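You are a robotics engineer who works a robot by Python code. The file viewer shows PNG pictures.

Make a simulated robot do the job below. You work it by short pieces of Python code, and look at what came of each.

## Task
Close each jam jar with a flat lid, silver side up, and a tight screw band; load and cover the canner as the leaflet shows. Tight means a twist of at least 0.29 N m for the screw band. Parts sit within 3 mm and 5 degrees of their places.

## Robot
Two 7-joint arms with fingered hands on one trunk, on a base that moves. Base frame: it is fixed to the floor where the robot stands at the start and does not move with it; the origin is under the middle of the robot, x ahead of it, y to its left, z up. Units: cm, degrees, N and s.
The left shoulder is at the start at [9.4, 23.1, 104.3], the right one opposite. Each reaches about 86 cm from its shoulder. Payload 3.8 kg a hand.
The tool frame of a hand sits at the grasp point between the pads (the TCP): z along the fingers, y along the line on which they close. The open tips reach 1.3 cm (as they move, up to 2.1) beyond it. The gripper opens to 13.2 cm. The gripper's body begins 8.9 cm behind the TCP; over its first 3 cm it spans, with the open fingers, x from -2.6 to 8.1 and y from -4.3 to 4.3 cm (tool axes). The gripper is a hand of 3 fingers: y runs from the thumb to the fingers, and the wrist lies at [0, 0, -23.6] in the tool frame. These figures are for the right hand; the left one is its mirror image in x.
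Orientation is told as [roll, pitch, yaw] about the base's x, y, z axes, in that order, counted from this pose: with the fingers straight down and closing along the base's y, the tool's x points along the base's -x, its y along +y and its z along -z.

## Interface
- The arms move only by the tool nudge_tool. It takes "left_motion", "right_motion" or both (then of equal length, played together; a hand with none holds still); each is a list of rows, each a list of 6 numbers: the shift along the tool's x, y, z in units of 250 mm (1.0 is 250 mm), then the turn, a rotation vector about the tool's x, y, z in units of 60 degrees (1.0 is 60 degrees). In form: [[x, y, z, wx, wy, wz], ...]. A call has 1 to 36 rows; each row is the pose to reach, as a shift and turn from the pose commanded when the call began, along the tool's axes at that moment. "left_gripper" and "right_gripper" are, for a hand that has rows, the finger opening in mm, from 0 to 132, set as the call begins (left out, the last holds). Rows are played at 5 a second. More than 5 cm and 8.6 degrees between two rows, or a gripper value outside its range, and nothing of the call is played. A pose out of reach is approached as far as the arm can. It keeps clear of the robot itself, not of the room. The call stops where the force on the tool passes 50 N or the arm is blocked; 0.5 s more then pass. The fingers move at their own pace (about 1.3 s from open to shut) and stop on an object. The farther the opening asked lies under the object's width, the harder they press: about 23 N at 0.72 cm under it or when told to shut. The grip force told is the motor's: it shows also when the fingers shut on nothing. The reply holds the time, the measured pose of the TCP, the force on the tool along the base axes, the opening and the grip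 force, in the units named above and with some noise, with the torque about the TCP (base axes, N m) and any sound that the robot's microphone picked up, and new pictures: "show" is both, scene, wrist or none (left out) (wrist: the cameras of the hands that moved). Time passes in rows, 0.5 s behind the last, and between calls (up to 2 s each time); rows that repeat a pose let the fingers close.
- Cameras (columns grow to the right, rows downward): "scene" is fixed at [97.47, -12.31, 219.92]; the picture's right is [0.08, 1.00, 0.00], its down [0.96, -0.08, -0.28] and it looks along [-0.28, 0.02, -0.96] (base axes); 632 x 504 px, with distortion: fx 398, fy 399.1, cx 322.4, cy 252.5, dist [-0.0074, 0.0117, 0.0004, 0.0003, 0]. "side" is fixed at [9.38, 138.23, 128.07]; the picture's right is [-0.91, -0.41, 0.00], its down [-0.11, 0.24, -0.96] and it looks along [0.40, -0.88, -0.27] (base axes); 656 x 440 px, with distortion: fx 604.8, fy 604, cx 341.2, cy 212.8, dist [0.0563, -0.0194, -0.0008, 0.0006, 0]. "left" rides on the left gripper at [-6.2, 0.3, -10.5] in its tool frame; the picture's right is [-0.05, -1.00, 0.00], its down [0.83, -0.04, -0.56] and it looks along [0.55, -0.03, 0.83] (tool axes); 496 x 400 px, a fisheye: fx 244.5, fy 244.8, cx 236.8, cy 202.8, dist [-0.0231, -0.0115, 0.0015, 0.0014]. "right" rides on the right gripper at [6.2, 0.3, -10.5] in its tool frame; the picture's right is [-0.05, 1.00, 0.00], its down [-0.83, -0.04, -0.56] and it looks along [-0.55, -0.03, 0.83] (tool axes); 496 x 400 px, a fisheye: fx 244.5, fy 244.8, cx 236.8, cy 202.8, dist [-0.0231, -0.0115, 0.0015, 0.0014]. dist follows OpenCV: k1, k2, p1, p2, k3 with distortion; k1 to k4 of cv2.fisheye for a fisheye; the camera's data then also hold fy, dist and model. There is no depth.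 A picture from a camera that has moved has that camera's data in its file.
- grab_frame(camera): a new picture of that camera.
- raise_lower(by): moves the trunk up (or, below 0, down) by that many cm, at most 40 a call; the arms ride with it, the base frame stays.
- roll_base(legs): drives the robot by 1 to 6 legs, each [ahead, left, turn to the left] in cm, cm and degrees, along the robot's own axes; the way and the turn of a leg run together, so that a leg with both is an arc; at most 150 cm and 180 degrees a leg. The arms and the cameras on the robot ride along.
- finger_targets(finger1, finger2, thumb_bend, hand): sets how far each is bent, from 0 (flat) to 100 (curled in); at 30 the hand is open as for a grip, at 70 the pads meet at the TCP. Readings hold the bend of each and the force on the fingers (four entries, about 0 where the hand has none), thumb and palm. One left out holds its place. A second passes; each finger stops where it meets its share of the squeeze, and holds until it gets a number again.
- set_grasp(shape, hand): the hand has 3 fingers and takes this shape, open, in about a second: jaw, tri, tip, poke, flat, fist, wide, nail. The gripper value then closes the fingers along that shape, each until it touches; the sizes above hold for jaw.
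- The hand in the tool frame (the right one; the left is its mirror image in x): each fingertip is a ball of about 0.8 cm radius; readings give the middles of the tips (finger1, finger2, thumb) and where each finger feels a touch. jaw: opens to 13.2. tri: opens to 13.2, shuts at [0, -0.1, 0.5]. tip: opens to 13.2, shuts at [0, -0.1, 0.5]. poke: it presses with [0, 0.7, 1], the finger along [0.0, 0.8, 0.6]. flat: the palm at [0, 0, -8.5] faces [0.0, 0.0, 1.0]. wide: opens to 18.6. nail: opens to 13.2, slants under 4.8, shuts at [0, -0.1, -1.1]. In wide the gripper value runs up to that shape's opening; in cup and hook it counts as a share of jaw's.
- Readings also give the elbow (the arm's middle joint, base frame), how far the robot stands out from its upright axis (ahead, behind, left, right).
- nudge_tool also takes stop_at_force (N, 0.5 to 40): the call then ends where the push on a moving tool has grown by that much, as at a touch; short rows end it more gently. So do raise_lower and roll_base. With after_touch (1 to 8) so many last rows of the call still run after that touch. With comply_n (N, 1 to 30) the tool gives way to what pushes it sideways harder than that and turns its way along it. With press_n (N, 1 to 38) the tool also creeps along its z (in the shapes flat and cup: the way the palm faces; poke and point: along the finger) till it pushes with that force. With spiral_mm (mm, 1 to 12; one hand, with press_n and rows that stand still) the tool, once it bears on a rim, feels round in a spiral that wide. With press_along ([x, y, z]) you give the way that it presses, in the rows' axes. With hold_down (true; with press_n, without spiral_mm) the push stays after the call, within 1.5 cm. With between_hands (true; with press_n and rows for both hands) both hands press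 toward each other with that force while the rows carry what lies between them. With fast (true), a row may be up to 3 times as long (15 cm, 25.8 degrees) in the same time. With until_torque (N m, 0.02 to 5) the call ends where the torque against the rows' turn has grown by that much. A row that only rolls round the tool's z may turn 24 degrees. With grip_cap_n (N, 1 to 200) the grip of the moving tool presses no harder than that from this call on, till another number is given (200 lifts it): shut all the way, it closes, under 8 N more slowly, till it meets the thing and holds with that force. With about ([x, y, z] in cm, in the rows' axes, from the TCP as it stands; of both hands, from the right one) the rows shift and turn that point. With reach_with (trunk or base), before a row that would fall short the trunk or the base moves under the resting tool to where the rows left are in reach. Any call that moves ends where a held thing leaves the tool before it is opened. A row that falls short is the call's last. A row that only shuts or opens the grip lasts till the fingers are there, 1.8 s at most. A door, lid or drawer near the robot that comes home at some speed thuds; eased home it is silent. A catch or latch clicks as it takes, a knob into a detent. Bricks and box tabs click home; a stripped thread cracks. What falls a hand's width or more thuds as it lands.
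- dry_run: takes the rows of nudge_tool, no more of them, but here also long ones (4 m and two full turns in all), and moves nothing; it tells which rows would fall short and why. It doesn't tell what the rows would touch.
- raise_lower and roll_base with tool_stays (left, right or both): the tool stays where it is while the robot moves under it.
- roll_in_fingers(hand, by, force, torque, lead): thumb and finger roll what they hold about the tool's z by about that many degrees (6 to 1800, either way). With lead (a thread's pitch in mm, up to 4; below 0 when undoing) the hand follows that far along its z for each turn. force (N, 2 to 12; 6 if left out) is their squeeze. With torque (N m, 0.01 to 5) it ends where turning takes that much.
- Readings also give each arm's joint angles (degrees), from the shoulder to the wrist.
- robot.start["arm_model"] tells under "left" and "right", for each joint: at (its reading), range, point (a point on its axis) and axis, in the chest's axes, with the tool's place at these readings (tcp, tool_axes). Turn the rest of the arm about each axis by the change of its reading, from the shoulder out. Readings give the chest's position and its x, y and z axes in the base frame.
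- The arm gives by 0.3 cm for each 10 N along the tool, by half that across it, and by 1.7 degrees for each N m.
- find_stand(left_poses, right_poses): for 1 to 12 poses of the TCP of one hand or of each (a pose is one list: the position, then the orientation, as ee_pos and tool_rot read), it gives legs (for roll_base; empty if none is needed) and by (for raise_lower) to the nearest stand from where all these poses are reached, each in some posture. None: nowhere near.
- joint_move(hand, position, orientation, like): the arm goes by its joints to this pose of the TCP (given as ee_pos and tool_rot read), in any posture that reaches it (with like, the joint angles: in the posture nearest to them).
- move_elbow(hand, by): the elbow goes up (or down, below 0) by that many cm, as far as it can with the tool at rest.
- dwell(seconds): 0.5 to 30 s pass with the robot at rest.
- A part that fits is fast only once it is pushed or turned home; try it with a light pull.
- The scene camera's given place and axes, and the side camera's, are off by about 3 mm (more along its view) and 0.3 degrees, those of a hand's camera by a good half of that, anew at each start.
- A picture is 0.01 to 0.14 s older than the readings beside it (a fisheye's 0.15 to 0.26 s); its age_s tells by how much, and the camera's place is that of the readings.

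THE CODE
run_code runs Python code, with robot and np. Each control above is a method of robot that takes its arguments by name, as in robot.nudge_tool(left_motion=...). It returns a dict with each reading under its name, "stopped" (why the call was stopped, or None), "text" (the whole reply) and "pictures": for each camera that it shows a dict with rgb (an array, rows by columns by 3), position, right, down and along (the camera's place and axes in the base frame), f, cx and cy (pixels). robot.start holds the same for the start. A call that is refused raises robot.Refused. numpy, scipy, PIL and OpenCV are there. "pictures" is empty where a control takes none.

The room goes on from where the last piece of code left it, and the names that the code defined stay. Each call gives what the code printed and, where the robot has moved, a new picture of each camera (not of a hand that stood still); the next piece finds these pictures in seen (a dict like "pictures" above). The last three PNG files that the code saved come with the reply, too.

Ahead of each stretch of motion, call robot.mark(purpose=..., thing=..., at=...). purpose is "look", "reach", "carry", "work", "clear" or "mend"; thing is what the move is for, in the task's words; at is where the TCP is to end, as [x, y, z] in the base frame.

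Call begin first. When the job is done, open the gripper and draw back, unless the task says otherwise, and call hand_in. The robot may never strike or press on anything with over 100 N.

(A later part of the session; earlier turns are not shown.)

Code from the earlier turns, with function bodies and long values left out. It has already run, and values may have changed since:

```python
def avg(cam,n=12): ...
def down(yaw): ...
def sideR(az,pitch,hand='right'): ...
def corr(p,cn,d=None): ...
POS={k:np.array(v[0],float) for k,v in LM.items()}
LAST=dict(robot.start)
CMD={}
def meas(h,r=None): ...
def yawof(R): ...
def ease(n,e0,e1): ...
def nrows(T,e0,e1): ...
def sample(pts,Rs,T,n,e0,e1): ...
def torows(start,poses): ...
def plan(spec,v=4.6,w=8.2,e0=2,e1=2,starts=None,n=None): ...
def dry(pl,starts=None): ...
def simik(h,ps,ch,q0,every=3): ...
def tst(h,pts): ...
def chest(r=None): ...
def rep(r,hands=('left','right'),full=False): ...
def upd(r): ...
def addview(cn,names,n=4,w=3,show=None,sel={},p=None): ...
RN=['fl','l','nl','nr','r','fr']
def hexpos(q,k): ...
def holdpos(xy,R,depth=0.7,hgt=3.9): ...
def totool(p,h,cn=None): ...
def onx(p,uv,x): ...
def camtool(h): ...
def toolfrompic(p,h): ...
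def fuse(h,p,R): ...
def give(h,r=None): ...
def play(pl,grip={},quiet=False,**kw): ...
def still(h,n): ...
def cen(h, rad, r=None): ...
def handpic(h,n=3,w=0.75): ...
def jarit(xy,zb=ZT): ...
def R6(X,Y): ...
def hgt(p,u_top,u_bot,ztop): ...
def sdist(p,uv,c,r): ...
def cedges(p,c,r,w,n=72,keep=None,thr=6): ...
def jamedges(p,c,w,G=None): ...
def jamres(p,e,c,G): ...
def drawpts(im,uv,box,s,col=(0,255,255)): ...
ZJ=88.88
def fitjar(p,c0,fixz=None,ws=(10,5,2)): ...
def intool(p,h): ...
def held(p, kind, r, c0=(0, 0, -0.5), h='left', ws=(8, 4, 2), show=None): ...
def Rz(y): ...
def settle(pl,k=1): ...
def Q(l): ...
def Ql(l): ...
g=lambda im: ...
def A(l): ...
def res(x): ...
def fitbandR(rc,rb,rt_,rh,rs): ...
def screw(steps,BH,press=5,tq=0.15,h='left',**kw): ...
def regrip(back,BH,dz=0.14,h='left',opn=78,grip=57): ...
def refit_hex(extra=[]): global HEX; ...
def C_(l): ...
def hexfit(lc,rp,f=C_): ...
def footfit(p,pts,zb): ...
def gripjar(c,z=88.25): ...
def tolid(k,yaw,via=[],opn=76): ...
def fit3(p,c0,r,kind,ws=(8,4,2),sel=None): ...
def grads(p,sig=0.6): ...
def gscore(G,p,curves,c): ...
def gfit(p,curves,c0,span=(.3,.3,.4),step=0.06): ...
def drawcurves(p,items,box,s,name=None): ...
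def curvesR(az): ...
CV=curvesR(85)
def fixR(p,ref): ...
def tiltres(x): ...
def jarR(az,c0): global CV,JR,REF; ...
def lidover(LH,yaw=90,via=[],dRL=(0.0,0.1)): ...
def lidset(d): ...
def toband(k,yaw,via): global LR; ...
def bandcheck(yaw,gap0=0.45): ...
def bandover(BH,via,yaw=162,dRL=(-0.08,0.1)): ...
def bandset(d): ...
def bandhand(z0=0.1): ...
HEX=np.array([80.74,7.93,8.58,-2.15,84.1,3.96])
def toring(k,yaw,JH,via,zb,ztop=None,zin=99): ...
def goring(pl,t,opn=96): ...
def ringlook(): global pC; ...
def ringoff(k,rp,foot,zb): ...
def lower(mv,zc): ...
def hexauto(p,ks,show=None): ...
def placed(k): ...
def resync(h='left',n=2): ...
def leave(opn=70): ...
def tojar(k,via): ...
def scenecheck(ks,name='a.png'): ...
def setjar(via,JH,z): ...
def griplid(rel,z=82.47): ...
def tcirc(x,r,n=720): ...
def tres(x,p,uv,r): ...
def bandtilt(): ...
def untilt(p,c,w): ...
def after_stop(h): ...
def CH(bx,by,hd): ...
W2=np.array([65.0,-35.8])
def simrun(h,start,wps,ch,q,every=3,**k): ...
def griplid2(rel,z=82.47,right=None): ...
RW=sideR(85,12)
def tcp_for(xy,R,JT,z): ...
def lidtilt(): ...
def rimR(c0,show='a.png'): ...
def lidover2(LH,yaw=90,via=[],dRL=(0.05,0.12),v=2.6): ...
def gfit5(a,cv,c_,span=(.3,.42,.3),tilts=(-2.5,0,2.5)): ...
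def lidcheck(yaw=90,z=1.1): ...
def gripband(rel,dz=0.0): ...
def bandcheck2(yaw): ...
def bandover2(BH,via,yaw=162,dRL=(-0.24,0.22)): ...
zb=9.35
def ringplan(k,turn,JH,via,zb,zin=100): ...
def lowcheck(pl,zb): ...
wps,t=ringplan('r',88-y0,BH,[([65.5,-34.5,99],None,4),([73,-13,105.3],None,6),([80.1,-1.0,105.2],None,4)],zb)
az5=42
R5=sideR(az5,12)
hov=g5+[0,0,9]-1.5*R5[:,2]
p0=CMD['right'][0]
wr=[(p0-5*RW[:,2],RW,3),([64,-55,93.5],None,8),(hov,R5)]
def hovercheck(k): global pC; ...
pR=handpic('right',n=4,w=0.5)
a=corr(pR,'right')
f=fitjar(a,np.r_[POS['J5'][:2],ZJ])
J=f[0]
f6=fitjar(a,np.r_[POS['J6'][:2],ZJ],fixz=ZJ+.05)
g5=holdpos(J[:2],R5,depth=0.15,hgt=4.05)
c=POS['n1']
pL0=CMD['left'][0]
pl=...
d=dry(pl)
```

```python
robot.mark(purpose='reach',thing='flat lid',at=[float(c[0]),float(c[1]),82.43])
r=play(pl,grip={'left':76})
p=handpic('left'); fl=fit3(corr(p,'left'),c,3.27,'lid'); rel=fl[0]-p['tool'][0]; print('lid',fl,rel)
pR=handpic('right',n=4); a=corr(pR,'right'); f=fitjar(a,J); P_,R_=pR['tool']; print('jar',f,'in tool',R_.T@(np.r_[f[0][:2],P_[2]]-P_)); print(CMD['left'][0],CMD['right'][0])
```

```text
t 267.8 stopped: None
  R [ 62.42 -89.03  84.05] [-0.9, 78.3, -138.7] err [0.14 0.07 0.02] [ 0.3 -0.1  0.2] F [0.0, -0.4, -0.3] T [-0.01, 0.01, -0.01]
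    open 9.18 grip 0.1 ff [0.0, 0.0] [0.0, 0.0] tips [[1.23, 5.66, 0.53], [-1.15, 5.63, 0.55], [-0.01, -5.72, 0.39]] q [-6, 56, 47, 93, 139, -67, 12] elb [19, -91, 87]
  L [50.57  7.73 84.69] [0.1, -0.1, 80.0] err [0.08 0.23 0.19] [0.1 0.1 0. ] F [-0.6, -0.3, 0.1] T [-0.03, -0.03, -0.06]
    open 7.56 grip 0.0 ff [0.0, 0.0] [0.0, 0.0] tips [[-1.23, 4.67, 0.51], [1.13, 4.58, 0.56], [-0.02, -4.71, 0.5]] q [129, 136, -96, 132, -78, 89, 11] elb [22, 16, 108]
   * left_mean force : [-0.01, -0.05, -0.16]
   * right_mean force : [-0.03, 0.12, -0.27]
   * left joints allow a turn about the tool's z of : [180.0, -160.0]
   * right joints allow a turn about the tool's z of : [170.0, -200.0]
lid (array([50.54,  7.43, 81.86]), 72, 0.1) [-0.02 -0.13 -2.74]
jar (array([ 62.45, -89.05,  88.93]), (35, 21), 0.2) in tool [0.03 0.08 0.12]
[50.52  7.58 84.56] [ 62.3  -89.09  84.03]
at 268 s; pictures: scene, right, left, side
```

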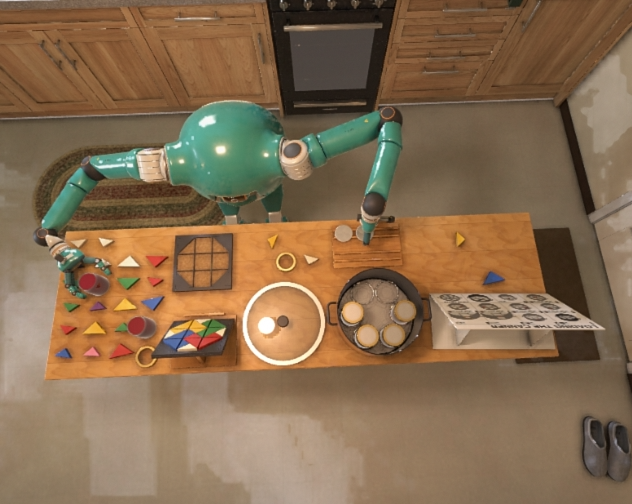

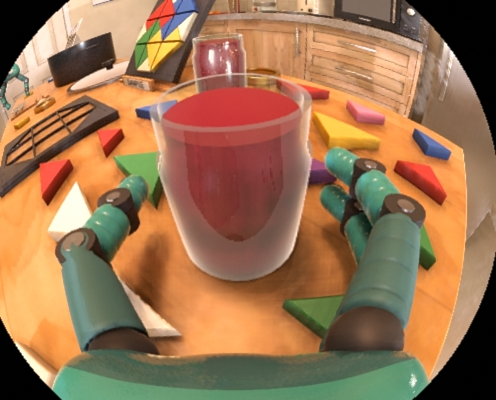

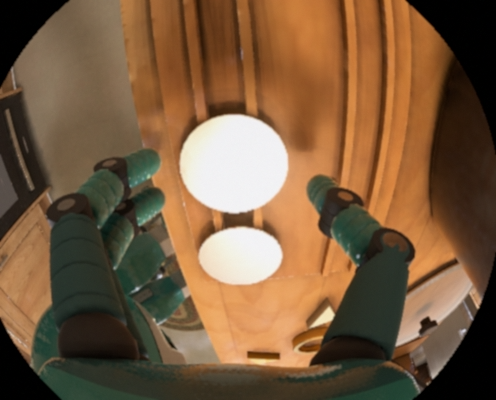

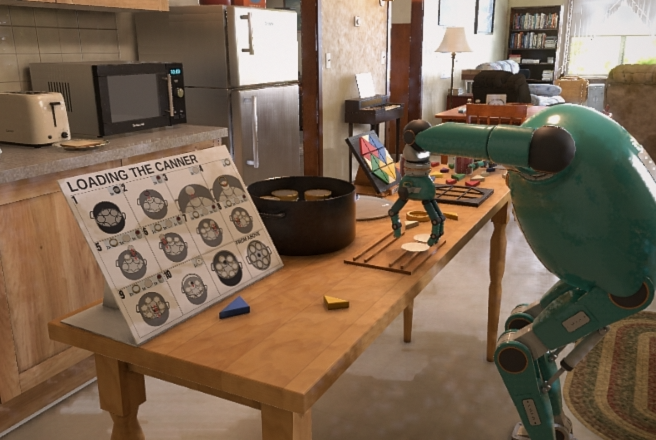

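```python
def lid_down(rel,right=None,zt=-0.46):
    p0,Rr=CMD['left']; t=p0+rel-Rz(yawof(Rr))@np.array([-0.03,0.02,zt])
    pl=settle(plan({'left':[(t,Rr)]},v=1.2,e0=0,e1=2),2); gr={}
    if right: pl['right']=still('right',len(pl['left'])); gr={'right':right}
    r=play(pl,grip=gr)
    p=handpic('left',w=1.0); f=held(p,'lid',3.27)[0]; print('lid at',f); return f
def lid_close(adj=None):
    p0,Rr=CMD['left']
    rows=still('left',1) if adj is None else [(p0+Rz(yawof(Rr))@np.array(adj),Rr)]*6
    r=play({'left':rows},grip={'left':54},grip_cap_n=4); return lidtilt()[0]
f=lid_down(rel,right=57)
```

```text
t 269.3 stopped: None
  L [50.39  7.49 82.38] [0.1, -0.1, 80.0] err [-0.14  0.02  0.1 ] [0.1 0.1 0. ] F [0.5, 0.1, -0.8] T [0.01, 0.02, 0.01]
    open 7.56 grip 0.0 ff [0.0, 0.1] [0.0, 0.0] tips [[-1.23, 4.67, 0.51], [1.13, 4.58, 0.56], [-0.02, -4.71, 0.5]] q [127, 136, -99, 133, -81, 84, 12] elb [22, 15, 109]
  R [ 62.44 -89.06  84.05] [-1.0, 78.3, -138.8] err [0.14 0.03 0.02] [ 0.3 -0.1  0.2] F [1.1, -0.5, 0.3] T [0.0, 0.0, -0.05]
    open 6.24 grip 20.6 ff [10.9, 10.5] [20.4, 0.0] tips [[1.21, 3.79, 0.52], [-1.2, 3.83, 0.49], [-0.01, -4.22, 0.34]] q [-6, 56, 47, 93, 139, -67, 12] elb [19, -91, 87]
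   * left_mean force : [-0.25, 0.12, 0.03]
   * right_mean force : [0.54, -0.99, 0.07]
   * right_touch : [[1.07, 3.32, 0.54], [-1.18, 3.31, 0.52], [-0.04, -3.59, 0.46]]
   * left joints allow a turn about the tool's z of : [180.0, -160.0]
   * right joints allow a turn about the tool's z of : [170.0, -200.0]
lid at [-0.02 -0.08 -0.45]
at 269 s; pictures: scene, right, left, side
```

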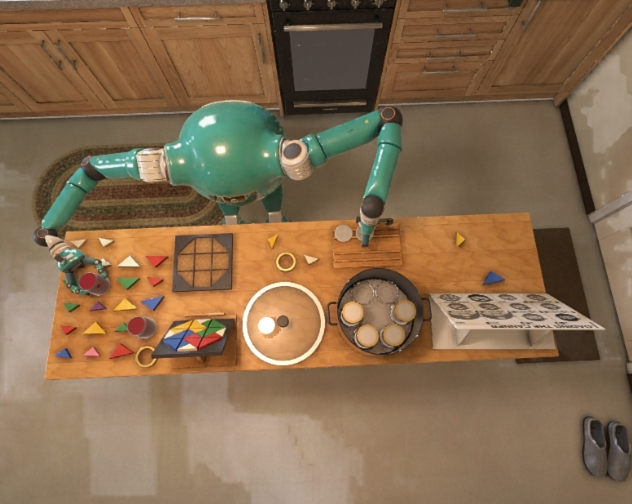

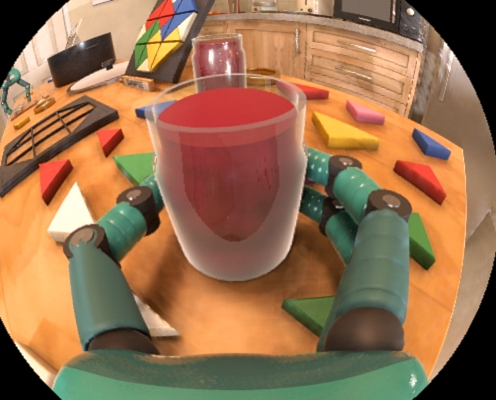

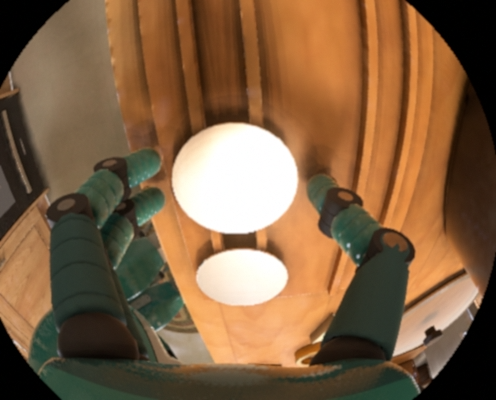

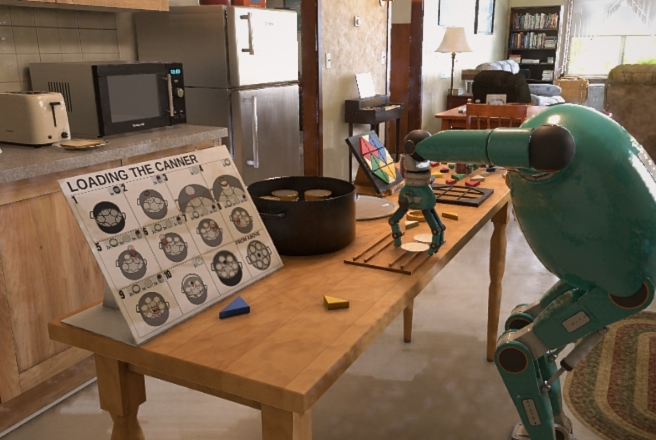

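```python
lt=lid_close(); LH=lt[:3]
pR=handpic('right',n=4); a=corr(pR,'right'); f=fitjar(a,J); P_,R_=pR['tool']; JT=R_.T@(f[0]-P_); print('jar',f,'top in tool',JT)
gw=tcp_for(W2,RW,JT,83.97); p0=CMD['right'][0]; pL0=CMD['left'][0]
pl=plan({'right':[(p0+[0,0,6],None,4),([64.5,-62,91.5],sideR(68,12),10),(gw+[0,-0.5,6.0],RW)],
         'left':[([pL0[0],pL0[1],87.5],None,4),([59.5,-4,92],None,8),([62.5,-19,94.5],down(90))]},v=3.8,e0=3,e1=2)
d=dry(pl); print(d,len(pl['left']))
q=simik('right',pl['right']+[(gw+[0,0,z],RW) for z in(4,2,0)],chest(),LAST['right_joint angles'],3)
```

```text
t 270.6 stopped: None
  L [50.4   7.49 82.39] [0.1, -0.1, 80.0] err [-0.09  0.02  0.08] [0.1 0.1 0. ] F [0.3, 0.5, -0.1] T [0.01, 0.01, 0.01]
    open 5.91 grip 3.8 ff [1.9, 2.0] [3.7, 0.0] tips [[-1.24, 3.77, 0.5], [1.18, 3.75, 0.46], [-0.04, -3.91, 0.46]] q [127, 136, -99, 133, -81, 84, 12] elb [22, 15, 109]
   * left_mean force : [-0.03, 0.2, -0.1]
   * left_touch : [[-0.89, 3.18, 0.5], [0.9, 3.06, 0.5], [0.03, -3.17, 0.43]]
   * right_mean force : [0.97, -0.83, 0.12]
   * right_touch : [[1.09, 3.33, 0.5], [-1.18, 3.28, 0.48], [0.0, -3.64, 0.53]]
   * left joints allow a turn about the tool's z of : [180.0, -160.0]
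lid level fit [-0.02  0.01 -0.46] tilt fit [-0.02  0.01 -0.44 -0.05 -0.28] 0.15
jar (array([ 62.35, -88.93,  88.93]), (35, 21), 0.19) top in tool [ 4.83 -0.11 -0.91]
every row is in reach
left fingertips at the last pose, as now bent (base frame): [[58.7, -17.8, 94.1], [58.7, -20.2, 94.1], [66.4, -19.0, 94.1]]
right fingertips at the last pose, as now bent (base frame): [[68.8, -36.0, 91.2], [68.8, -36.5, 88.8], [60.8, -35.7, 90.0]] 18
   0 [ 62. -89.  85.] q [ -6.  57.  48.  93. 139. -68.  13.] elbow [ 19. -91.  87.] e 0.02
   3 [ 63. -84.  90.] q [ -7.  62.  51.  99. 142. -68.  19.] elbow [ 20. -92.  90.] e 0.00
   6 [ 64. -73.  91.] q [ -4.  65.  43. 113. 141. -59.  23.] elbow [ 22. -93.  90.] e 0.00
   9 [ 64. -62.  91.] q [  7.  72.  28. 122. 140. -48.  27.] elbow [ 28. -94.  91.] e 0.00
   12 [ 65. -51.  91.] q [ 31.  80.  -1. 128. 136. -33.  31.] elbow [ 36. -93.  93.] e 0.01
   15 [ 65. -40.  90.] q [ 65.  74. -35. 128. 121. -25.  45.] elbow [ 47. -89.  93.] e 0.00
   18 [ 65. -36.  88.] q [ 71.  67. -44. 124. 114. -24.  48.] elbow [ 50. -86.  91.] e 0.00
   20 [ 65. -36.  84.] q [ 66.  63. -44. 122. 114. -24.  41.] elbow [ 49. -85.  88.] e 0.00
at 271 s; pictures: scene, left, side
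```

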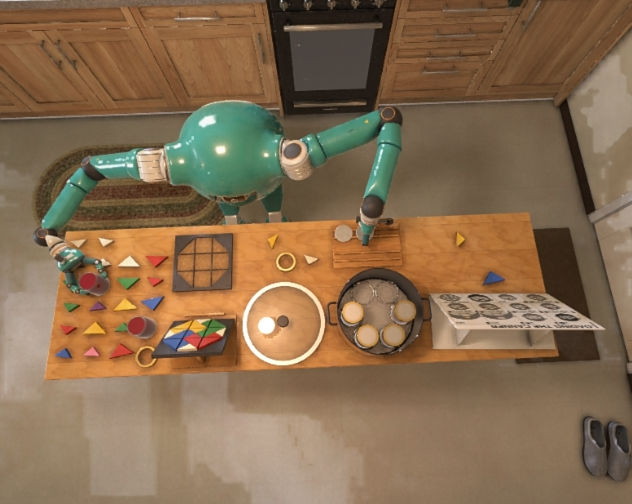

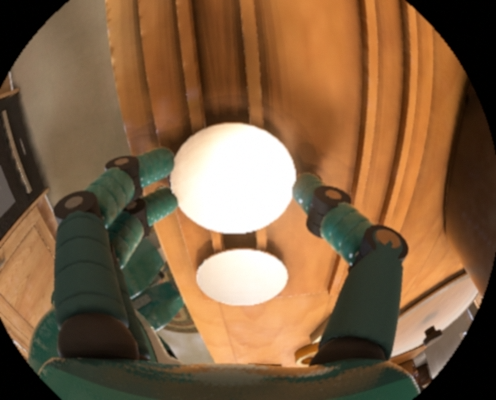

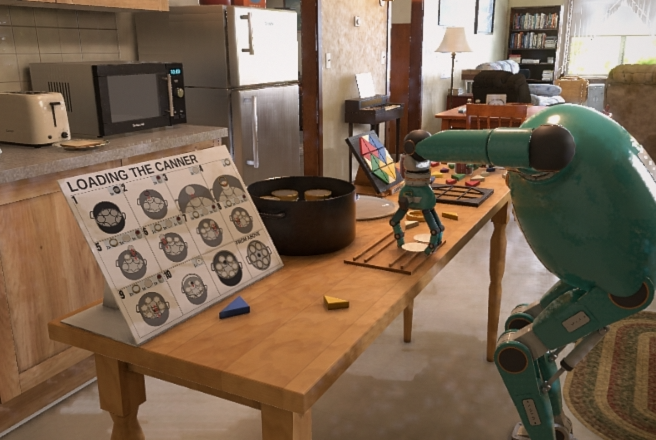

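```python
robot.mark(purpose='carry',thing='jam jar',at=[float(x) for x in gw])
r=play(pl); lt,q=lidtilt()
pR=handpic('right',n=4); a=corr(pR,'right'); P_,R_=pR['tool']; f=fitjar(a,P_+R_@JT); print('jar',f,'top in tool',R_.T@(f[0]-P_),JT)
```

```text
t 274.7 stopped: None
  R [ 65.   -36.33  90.2 ] [-0.2, 78.1, -95.0] err [-0.1   0.09  0.23] [0.1 0.  0.2] F [1.2, 0.4, -4.2] T [0.03, 0.02, -0.02]
    open 6.26 grip 17.8 ff [8.7, 8.4] [17.3, 0.1] tips [[1.21, 3.79, 0.52], [-1.16, 3.78, 0.51], [-0.01, -4.22, 0.34]] q [70, 67, -40, 125, 114, -26, 51] elb [49, -86, 91]
  L [ 62.43 -19.04  94.52] [-0.2, 0.0, 89.7] err [-0.07 -0.04  0.02] [-0.  -0.2 -0.3] F [0.3, 0.2, 0.7] T [-0.01, 0.02, -0.04]
    open 5.89 grip 4.1 ff [2.0, 2.0] [3.8, 0.0] tips [[-1.24, 3.77, 0.5], [1.22, 3.72, 0.52], [0.1, -3.8, 0.43]] q [140, 82, -83, 121, -64, 93, 69] elb [49, 8, 116]
   * left_touch : [[-0.92, 3.16, 0.44], [1.04, 3.16, 0.46], [0.05, -3.11, 0.41]]
   * right_touch : [[1.09, 3.3, 0.57], [-1.23, 3.27, 0.52], [0.02, -3.56, 0.48]]
   * left joints allow a turn about the tool's z of : [250.0, -110.0]
   * right joints allow a turn about the tool's z of : [160.0, -230.0]
lid level fit [-0.06  0.01 -0.45] tilt fit [-0.07  0.02 -0.46 -0.26  0.09] 0.35
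jar (array([ 64.95, -36.54,  94.96]), (36, 20), 0.29) top in tool [ 4.81 -0.09 -1.19] [ 4.83 -0.11 -0.91]
at 275 s; pictures: scene, right, left, side
```

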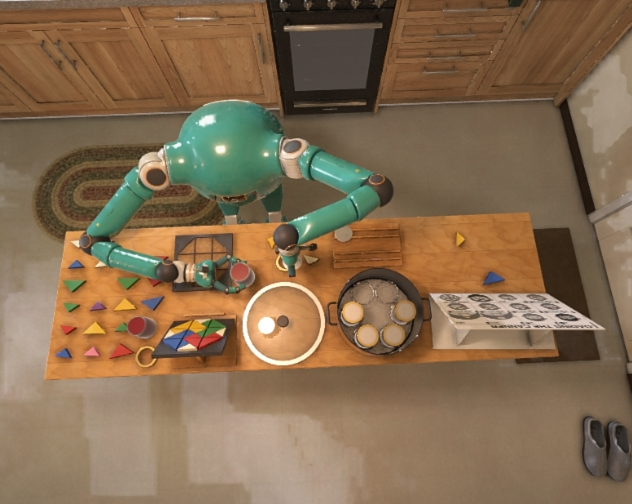

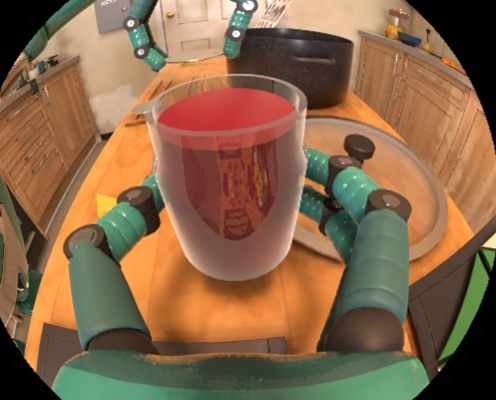

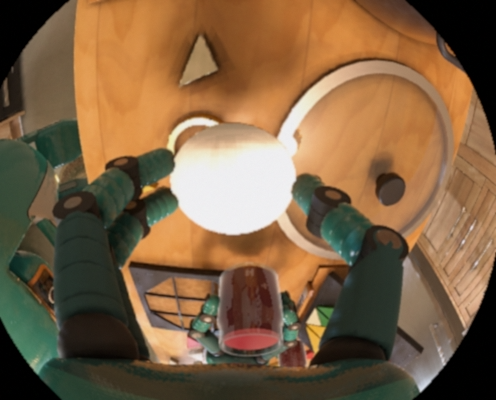

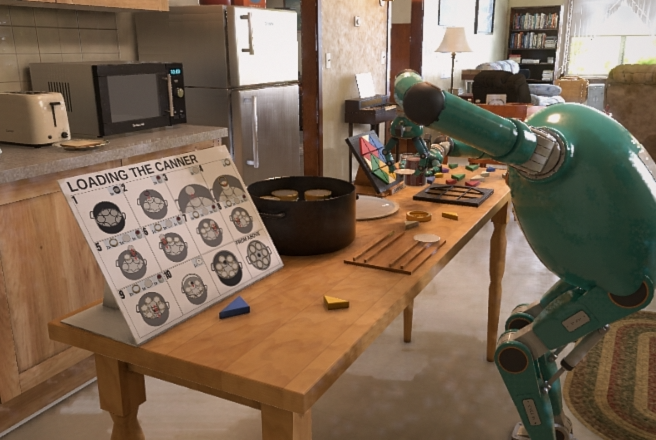

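```python
r=robot.move_elbow(hand='right',by=7); upd(r); print(r['right_elbow'],r['right_joint angles'])
p,R=meas('right'); fuse('right',p-give('right'),R); print(CMD['right'][0],p)
JT2=(JT+R_.T@(f[0]-P_))/2; gw=tcp_for(W2,RW,JT2,83.92); pL0=CMD['left'][0]
robot.mark(purpose='carry',thing='jam jar',at=[float(x) for x in gw])
pl=plan({'right':[(gw+[0,0,3],RW,2),(gw+[0,0,0.55],RW)],'left':[([64.4,-29.5,94.6],down(90))]},v=2.6,e0=2,e1=2)
pl['right']+=[(gw+[0,0,0.2],RW),(gw,RW),(gw,RW)]; pl['left']+=[(np.array([64.7,-31.5,94.3]),down(90)),(np.array([64.85,-33,94.0]),down(90)),(np.array([64.9,-33.8,93.7]),down(90))]
d=dry(pl); assert d.startswith('every')
r=play(pl)
JR=jarR(85,np.r_[W2,88.95]); c1,c2=rimR(JR)
```

```text
[51.06, -86.81, 97.81] [85.7, 75.0, -60.5, 126.0, 140.0, -15.2, 28.2]
[ 65.08 -36.4   90.06] [ 65.07 -36.33  90.21]
t 278.3 stopped: None
  R [ 64.96 -35.71  84.  ] [-0.4, 78.2, -95.1] err [-0.14  0.07  0.08] [0.2 0.1 0.3] F [1.2, 0.7, -2.9] T [-0.01, 0.0, 0.0]
    open 6.26 grip 17.8 ff [8.9, 8.6] [17.3, 0.1] tips [[1.21, 3.79, 0.52], [-1.16, 3.78, 0.51], [-0.01, -4.22, 0.34]] q [76, 69, -60, 122, 137, -16, 21] elb [51, -86, 93]
  L [ 64.84 -33.91  93.69] [-0.1, 0.0, 89.7] err [-0.06 -0.11 -0.01] [-0.  -0.1 -0.3] F [-0.5, 0.4, -0.3] T [0.0, 0.02, -0.05]
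    open 5.89 grip 3.6 ff [2.0, 2.0] [3.8, 0.0] tips [[-1.24, 3.77, 0.5], [1.22, 3.72, 0.52], [0.1, -3.8, 0.43]] q [142, 55, -83, 107, -65, 89, 81] elb [57, -5, 117]
   * left_touch : [[-0.87, 3.18, 0.45], [1.01, 3.04, 0.5], [0.01, -3.04, 0.39]]
   * right_touch : [[1.1, 3.31, 0.53], [-1.24, 3.24, 0.53], [-0.02, -3.62, 0.46]]
   * left joints allow a turn about the tool's z of : [260.0, -100.0]
   * right joints allow a turn about the tool's z of : [170.0, -220.0]
jar in R [ 64.96 -35.63  88.77] (array([ 64.96, -35.7 ,  88.82]), np.float64(3.03))
jam fit [ 64.96 -35.63  88.77] rim fit (array([ 64.96, -35.69,  88.81]), np.float64(6.94))
at 278 s; pictures: scene, right, left, side, a.png
```

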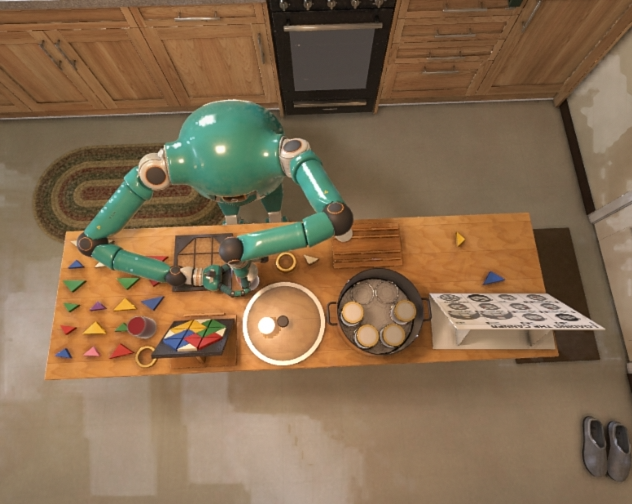

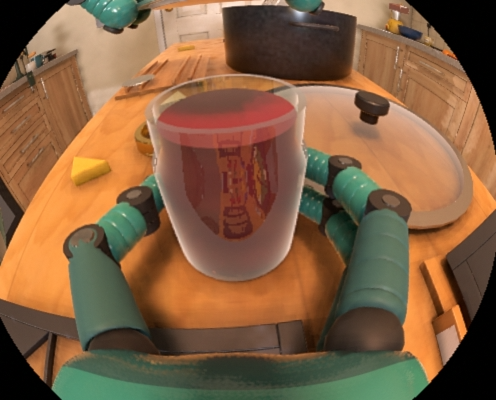

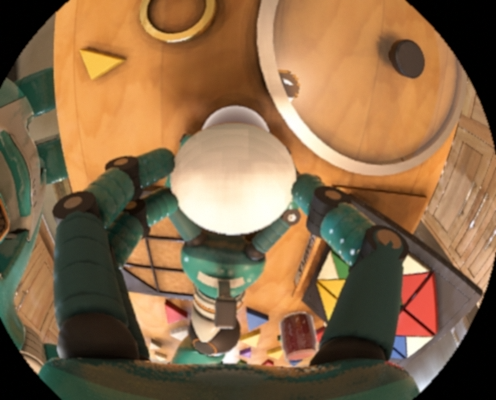

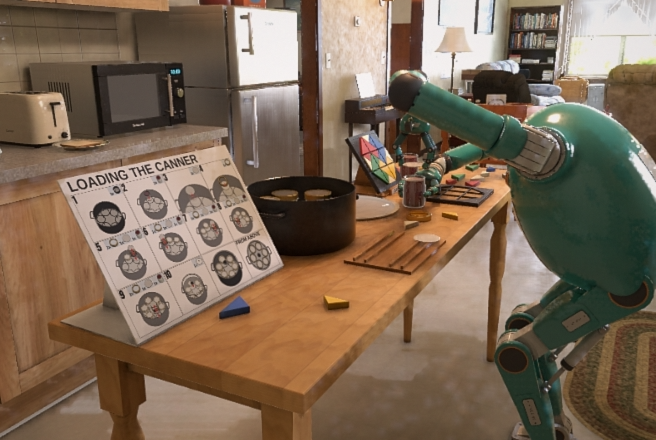

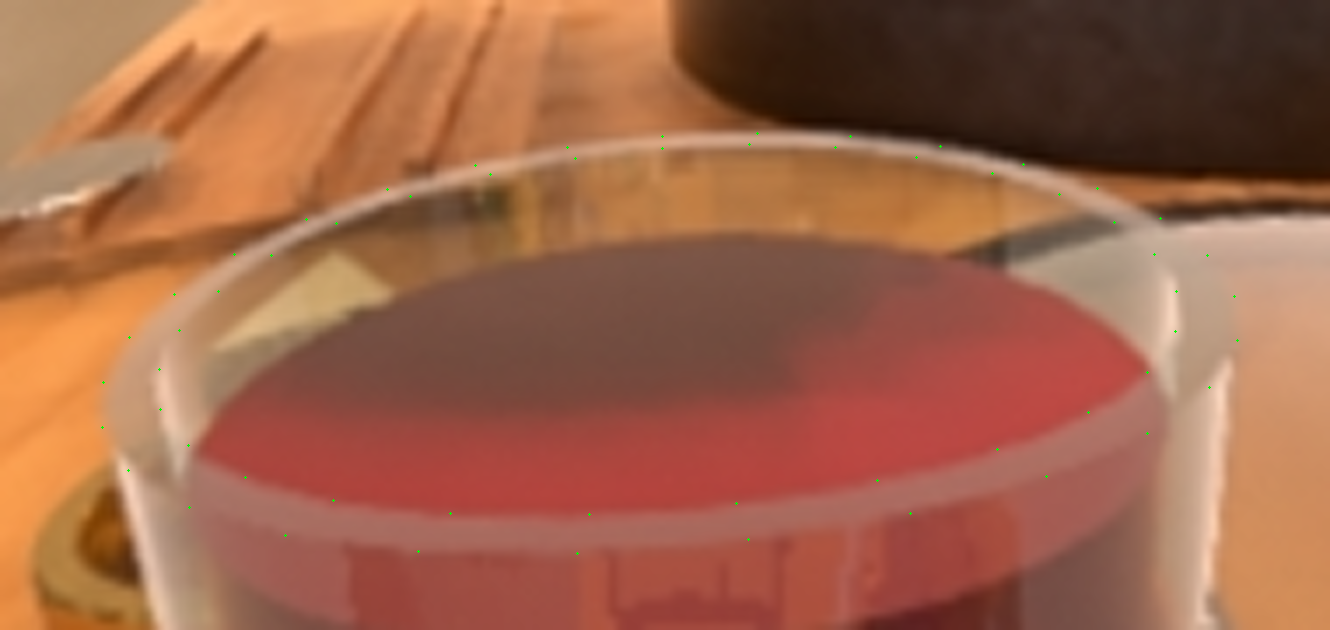

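```python
JR=(c1+c2)/2; LH=lt[:3]
tgt=np.r_[JR[:2]+[-0.04,0.02],88.98]-Rz(90)@LH
robot.mark(purpose='carry',thing='flat lid',at=[float(x) for x in tgt])
pl=settle(plan({'left':[([tgt[0],tgt[1],92.4],down(90),1.5),(tgt+[0,0,1.0],down(90))]},v=2.0,e0=1,e1=3),2)
pl['right']=[(CMD['right'][0]+[0,0,-0.13],CMD['right'][1])]*len(pl['left'])
r=play(pl)
a=fixR(avg('right',5),REF); fj=gfit(a,CV['jar'],JR,span=(.08,.16,.12),step=.04); print('jar moved in hand',fj[0]-JR,fj[1])
d=lidcheck()
```

```text
t 279.6 stopped: None
  L [ 64.89 -35.61  90.49] [-0.2, 0.0, 89.7] err [-0.05 -0.04  0.05] [-0.  -0.2 -0.3] F [-0.1, 0.1, 0.5] T [0.0, -0.02, 0.02]
    open 5.89 grip 3.7 ff [2.0, 1.8] [3.8, 0.0] tips [[-1.24, 3.77, 0.5], [1.22, 3.72, 0.52], [0.1, -3.8, 0.43]] q [141, 52, -86, 107, -68, 85, 83] elb [59, -6, 116]
  R [ 64.95 -35.75  83.96] [-0.4, 78.3, -95.1] err [-0.13  0.03  0.15] [0.3 0.1 0.3] F [0.1, 1.1, 2.4] T [0.01, -0.01, 0.01]
    open 6.26 grip 18.2 ff [8.9, 9.0] [17.4, 0.0] tips [[1.21, 3.79, 0.52], [-1.16, 3.78, 0.51], [-0.01, -4.22, 0.34]] q [76, 69, -59, 122, 137, -16, 21] elb [50, -86, 93]
   * left_mean force : [-0.2, -0.2, 0.2]
   * left_touch : [[-0.85, 3.18, 0.47], [1.07, 3.12, 0.49], [-0.03, -3.06, 0.46]]
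   * right_mean force : [-0.11, -0.06, 2.52]
   * right_touch : [[1.08, 3.25, 0.5], [-1.2, 3.23, 0.49], [-0.03, -3.62, 0.45]]
   * left joints allow a turn about the tool's z of : [260.0, -100.0]
   * right joints allow a turn about the tool's z of : [170.0, -220.0]
jar moved in hand [ 0.01 -0.02  0.06] 3.68
   6.36 [-0.02  0.22  0.98  0.15 -0.07]
   5.38 [-0.02  0.34  1.01 -1.21  0.02]
   5.07 [0.03 0.24 0.93 1.43 0.87]
at 280 s; pictures: scene, left, side, b.png
```

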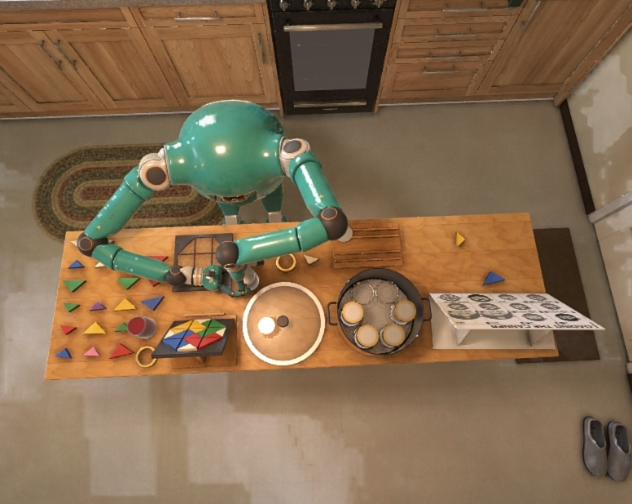

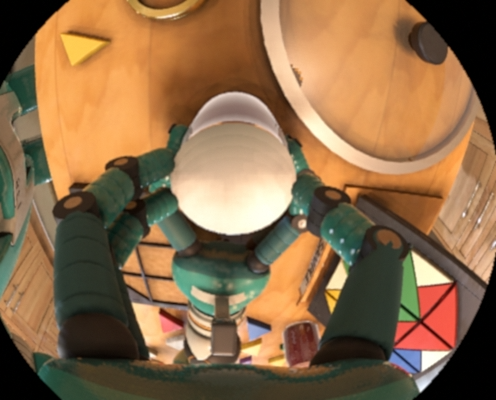

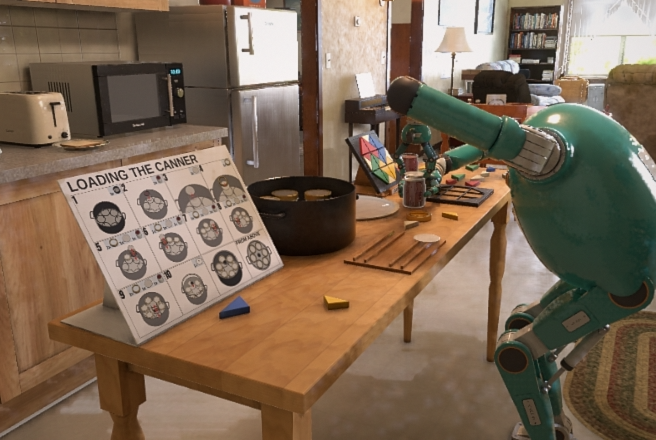

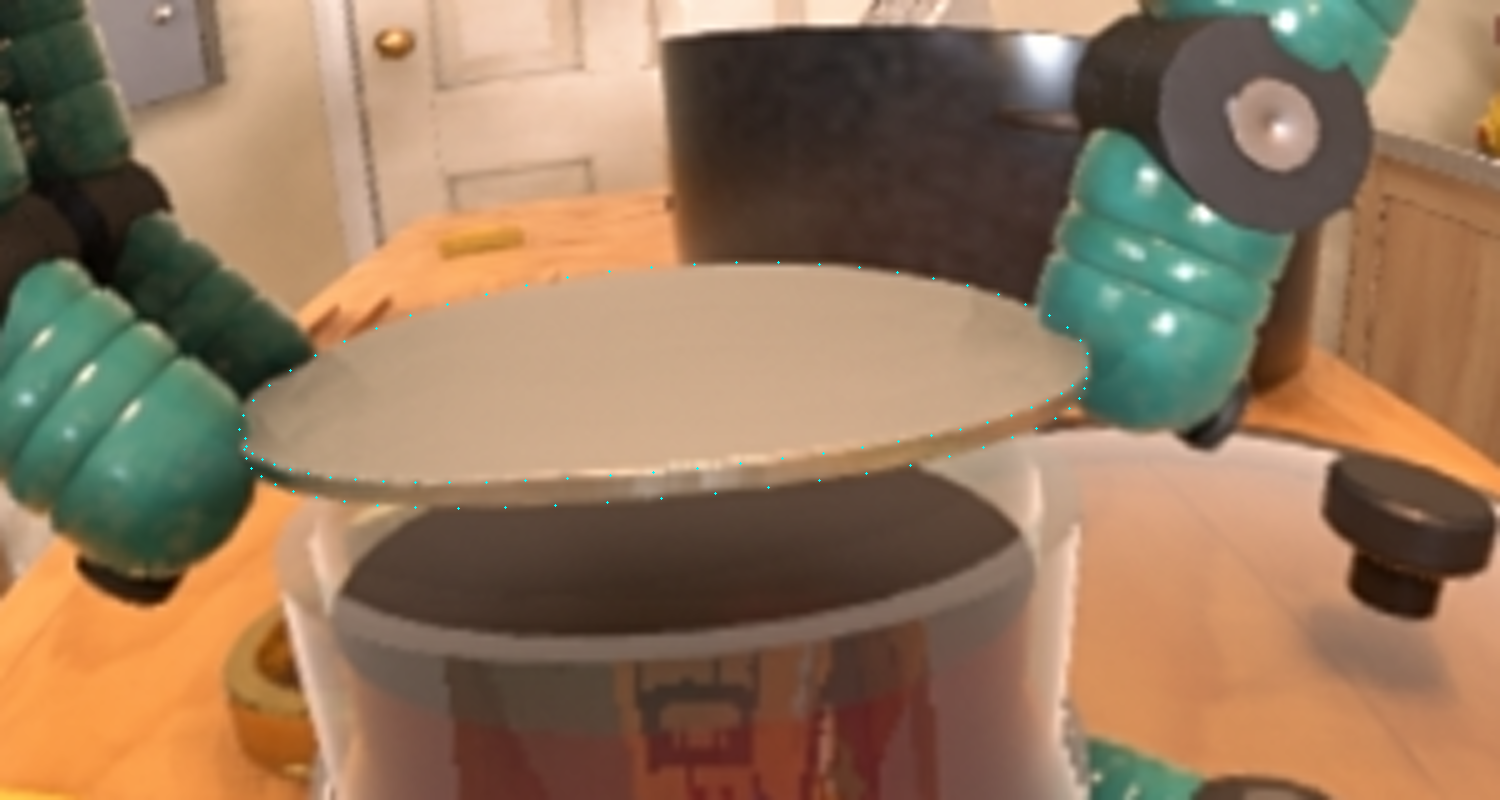

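```python
JR=JR+[0.01,0.03,0.03]
d=lidset([0.02,-0.07,-0.95])
```

```text
t 280.5 stopped: None
  L [ 64.88 -35.61  89.49] [0.0, 0.1, 89.9] err [-0.07  0.04 -0.01] [-0.1  0.  -0.1] F [0.6, 0.5, -0.3] T [0.02, -0.04, -0.04]
    open 5.91 grip 4.2 ff [1.7, 1.7] [4.2, 0.0] tips [[-1.24, 3.77, 0.5], [1.22, 3.72, 0.52], [0.1, -3.8, 0.43]] q [140, 51, -87, 107, -68, 84, 84] elb [59, -6, 115]
   * left_touch : [[-0.93, 3.12, 0.48], [1.0, 3.15, 0.52], [-0.01, -3.17, 0.41]]
   * right_touch : [[1.07, 3.33, 0.57], [-1.15, 3.39, 0.47], [-0.06, -3.67, 0.56]]
   * left joints allow a turn about the tool's z of : [260.0, -100.0]
lid (array([ 64.93, -35.5 ,  88.94]), np.float64(6.0)) d [-0.04  0.13  0.12]
at 281 s; pictures: scene, left, side, b.png
```

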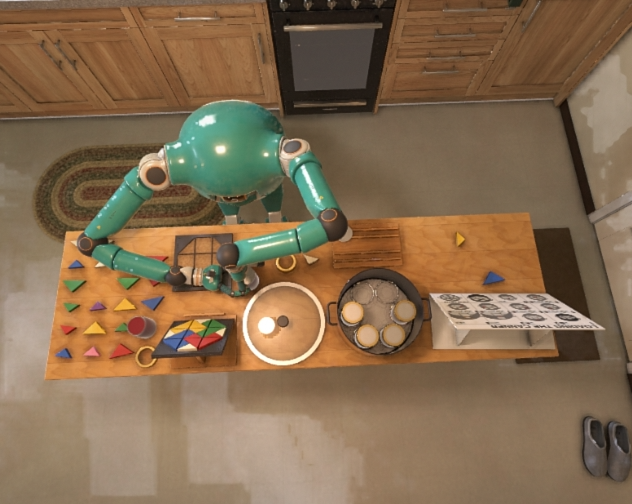

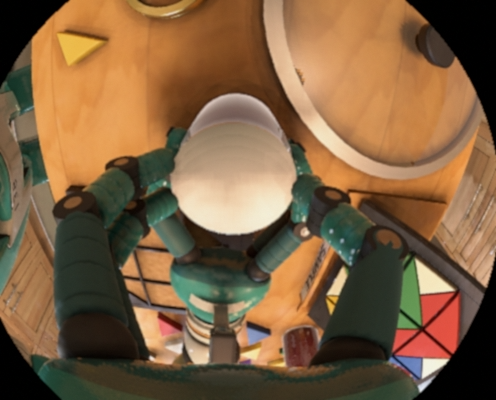

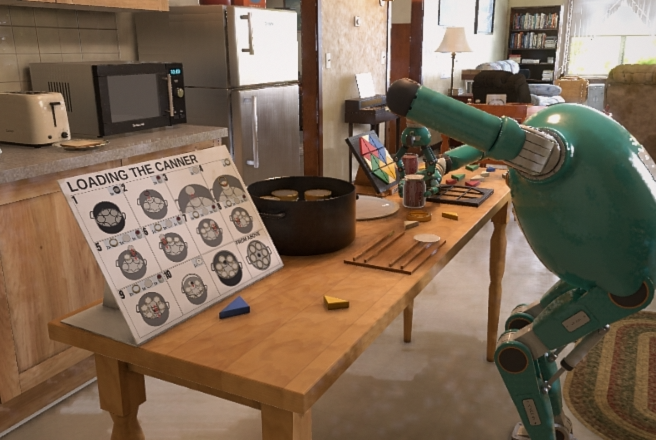

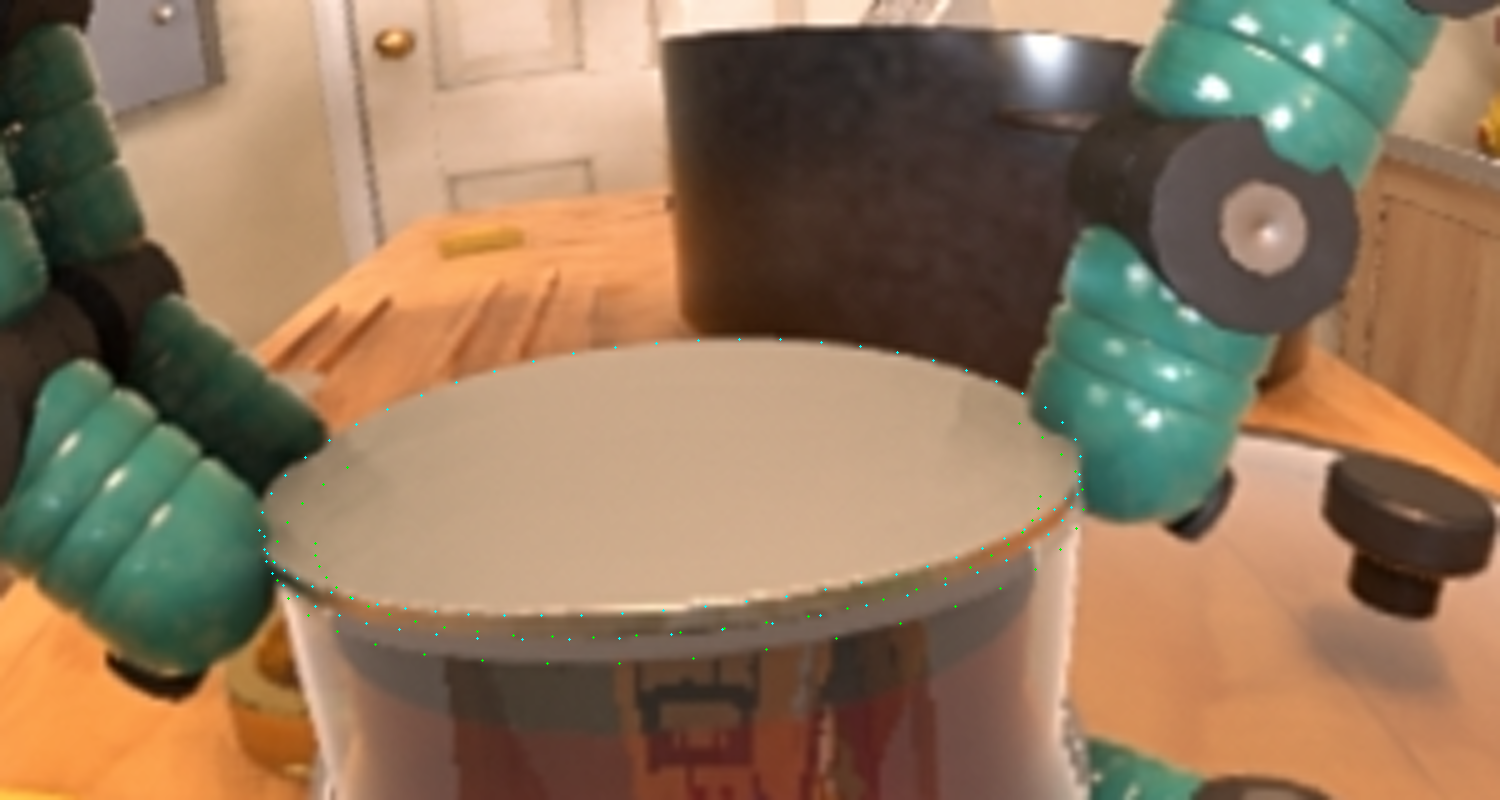

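```python
rel=toband('B4',152,[([60.5,-25.5,92.5],None,3)]); d=lidcheck(z=0.02)
```

```text
every row is in reach 11
t 284.1 stopped: None
  L [ 58.8  -22.22  84.15] [0.3, 0.0, 151.9] err [-0.14 -0.15 -0.05] [-0.3  0.1 -0.1] F [-0.3, -0.6, 0.0] T [-0.04, 0.01, -0.02]
    open 7.94 grip 0.0 ff [0.0, 0.1] [0.1, 0.0] tips [[-1.17, 4.82, 0.48], [1.2, 4.92, 0.49], [-0.07, -5.05, 0.47]] q [139, 77, -97, 133, -75, 75, 143] elb [52, 6, 115]
   * right_touch : [[1.09, 3.25, 0.48], [-1.25, 3.25, 0.47], [-0.09, -3.58, 0.5]]
   * left joints allow a turn about the tool's z of : [320.0, -30.0]
lid on jar [-0.06  0.03  0.04]
band (array([ 58.99, -21.93,  81.6 ]), 72, 0.1) [ 58.94 -22.07  81.47] rel [ 0.07  0.22 -2.59]
   6.17 [-0.07  0.09  0.02  0.46  0.  ]
   6.17 [-0.07  0.09  0.02  0.49  0.04]
   5.27 [-0.14 -0.35  0.24 -2.36  0.17]
at 284 s; pictures: scene, left, side, b.png
```

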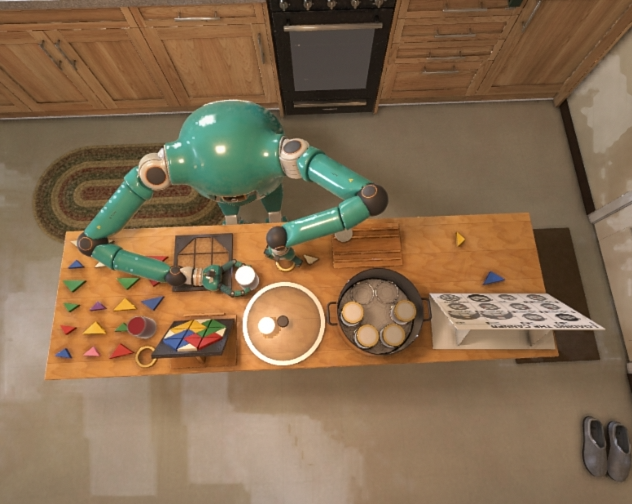

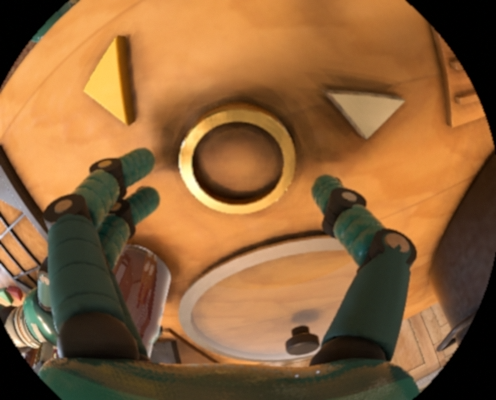

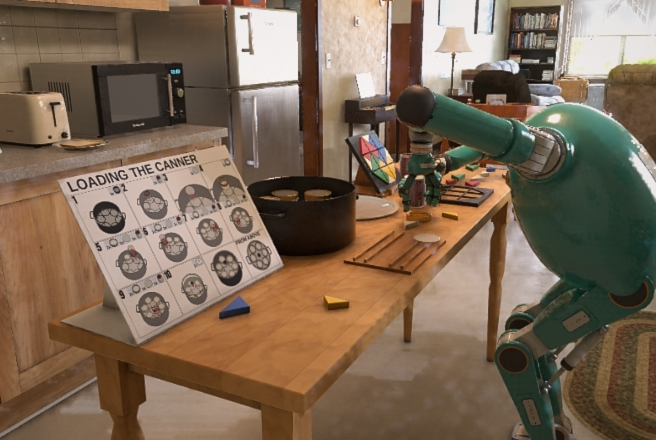

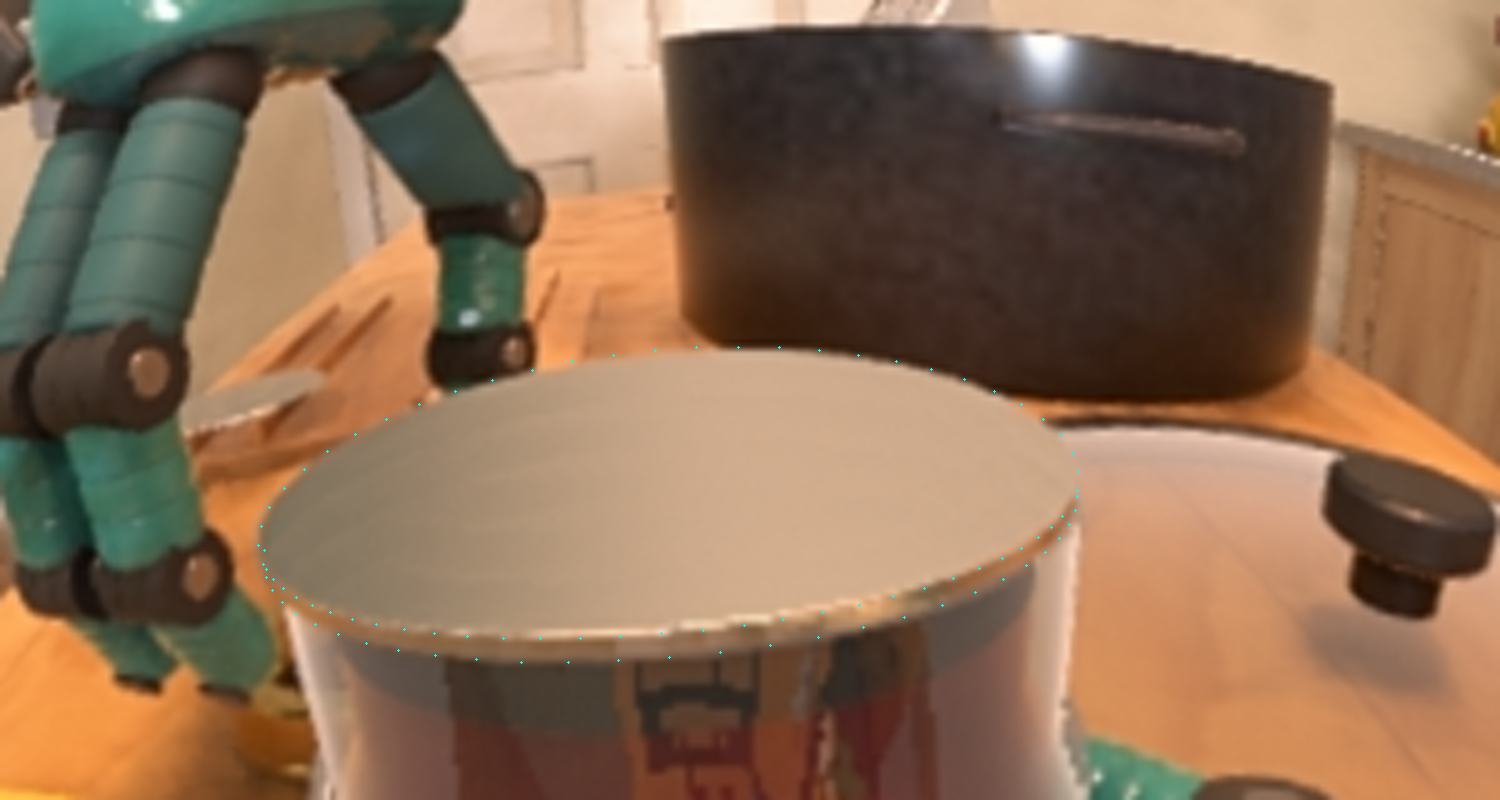

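```python
LR=JR+[-0.065,0.06,0.03]
BH=gripband(rel); bt=bandtilt()
if LAST['left_finger_force']>12 and abs(bt[3])<3.2 and abs(bt[4])<3:
    p0=CMD['left'][0]
    BH=bandover2(BH,[([p0[0],p0[1],90],None,3),([61.5,-27.5,93.8],None,3)],yaw=164,dRL=(-0.28,0.1))
```

```text
down [58.94, -21.84, 81.6] [-0.7, -0.4, 0.2] [0.0, 0.1, 0.0, 0.0, 0.1, 0.1]
t 286.5 stopped: None
  L [ 58.94 -21.83  81.61] [0.3, 0.0, 151.8] err [-0.07 -0.03 -0.01] [-0.2  0.1 -0.2] F [0.5, 0.3, -0.2] T [0.01, 0.03, 0.01]
    open 6.33 grip 21.9 ff [11.1, 11.1] [21.9, 0.0] tips [[-1.24, 3.95, 0.53], [1.26, 4.06, 0.51], [-0.01, -4.09, 0.37]] q [136, 76, -98, 134, -79, 73, 144] elb [52, 6, 113]
   * left_mean force : [-0.19, 0.16, -0.39]
   * left_touch : [[-1.06, 3.51, 0.5], [0.99, 3.52, 0.51], [-0.11, -3.48, 0.46]]
   * right_mean force : [0.38, 0.11, 2.75]
   * right_touch : [[1.12, 3.28, 0.49], [-1.24, 3.25, 0.45], [-0.03, -3.65, 0.48]]
   * left joints allow a turn about the tool's z of : [310.0, -30.0]
band in hand (array([-0.01,  0.03,  0.02]), 72, 0.1)
band level fit [-0.01  0.03  0.02] tilt fit [-0.02  0.04  0.01 -0.35  0.17] 0.15
every row is in reach 11
t 289.0 stopped: None
  L [ 64.73 -35.43  91.27] [-0.1, 0.0, 164.2] err [0.08 0.03 0.12] [ 0.1 -0.   0.2] F [0.4, -0.3, -0.2] T [0.01, -0.01, 0.0]
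    open 6.33 grip 20.3 ff [10.1, 10.3] [20.2, 0.0] tips [[-1.24, 3.95, 0.53], [1.26, 4.06, 0.51], [-0.01, -4.09, 0.37]] q [147, 52, -93, 107, -63, 81, 155] elb [58, -7, 118]
   * left_touch : [[-1.0, 3.5, 0.53], [0.95, 3.47, 0.54], [-0.14, -3.49, 0.36]]
   * right_touch : [[1.1, 3.16, 0.48], [-1.18, 3.33, 0.5], [-0.01, -3.57, 0.54]]
   * left joints allow a turn about the tool's z of : [330.0, -20.0]
band level fit [0.   0.03 0.04] tilt fit [ 0.01  0.03  0.05  0.32 -0.28] 0.23
R: band-jar [-0.06 -0.03  2.19] 5.85 band-lid [ 0.   -0.09]
L: band-lid [-0.01 -0.01] 1.93
at 289 s; pictures: scene, left, side, b.png, a.png
```

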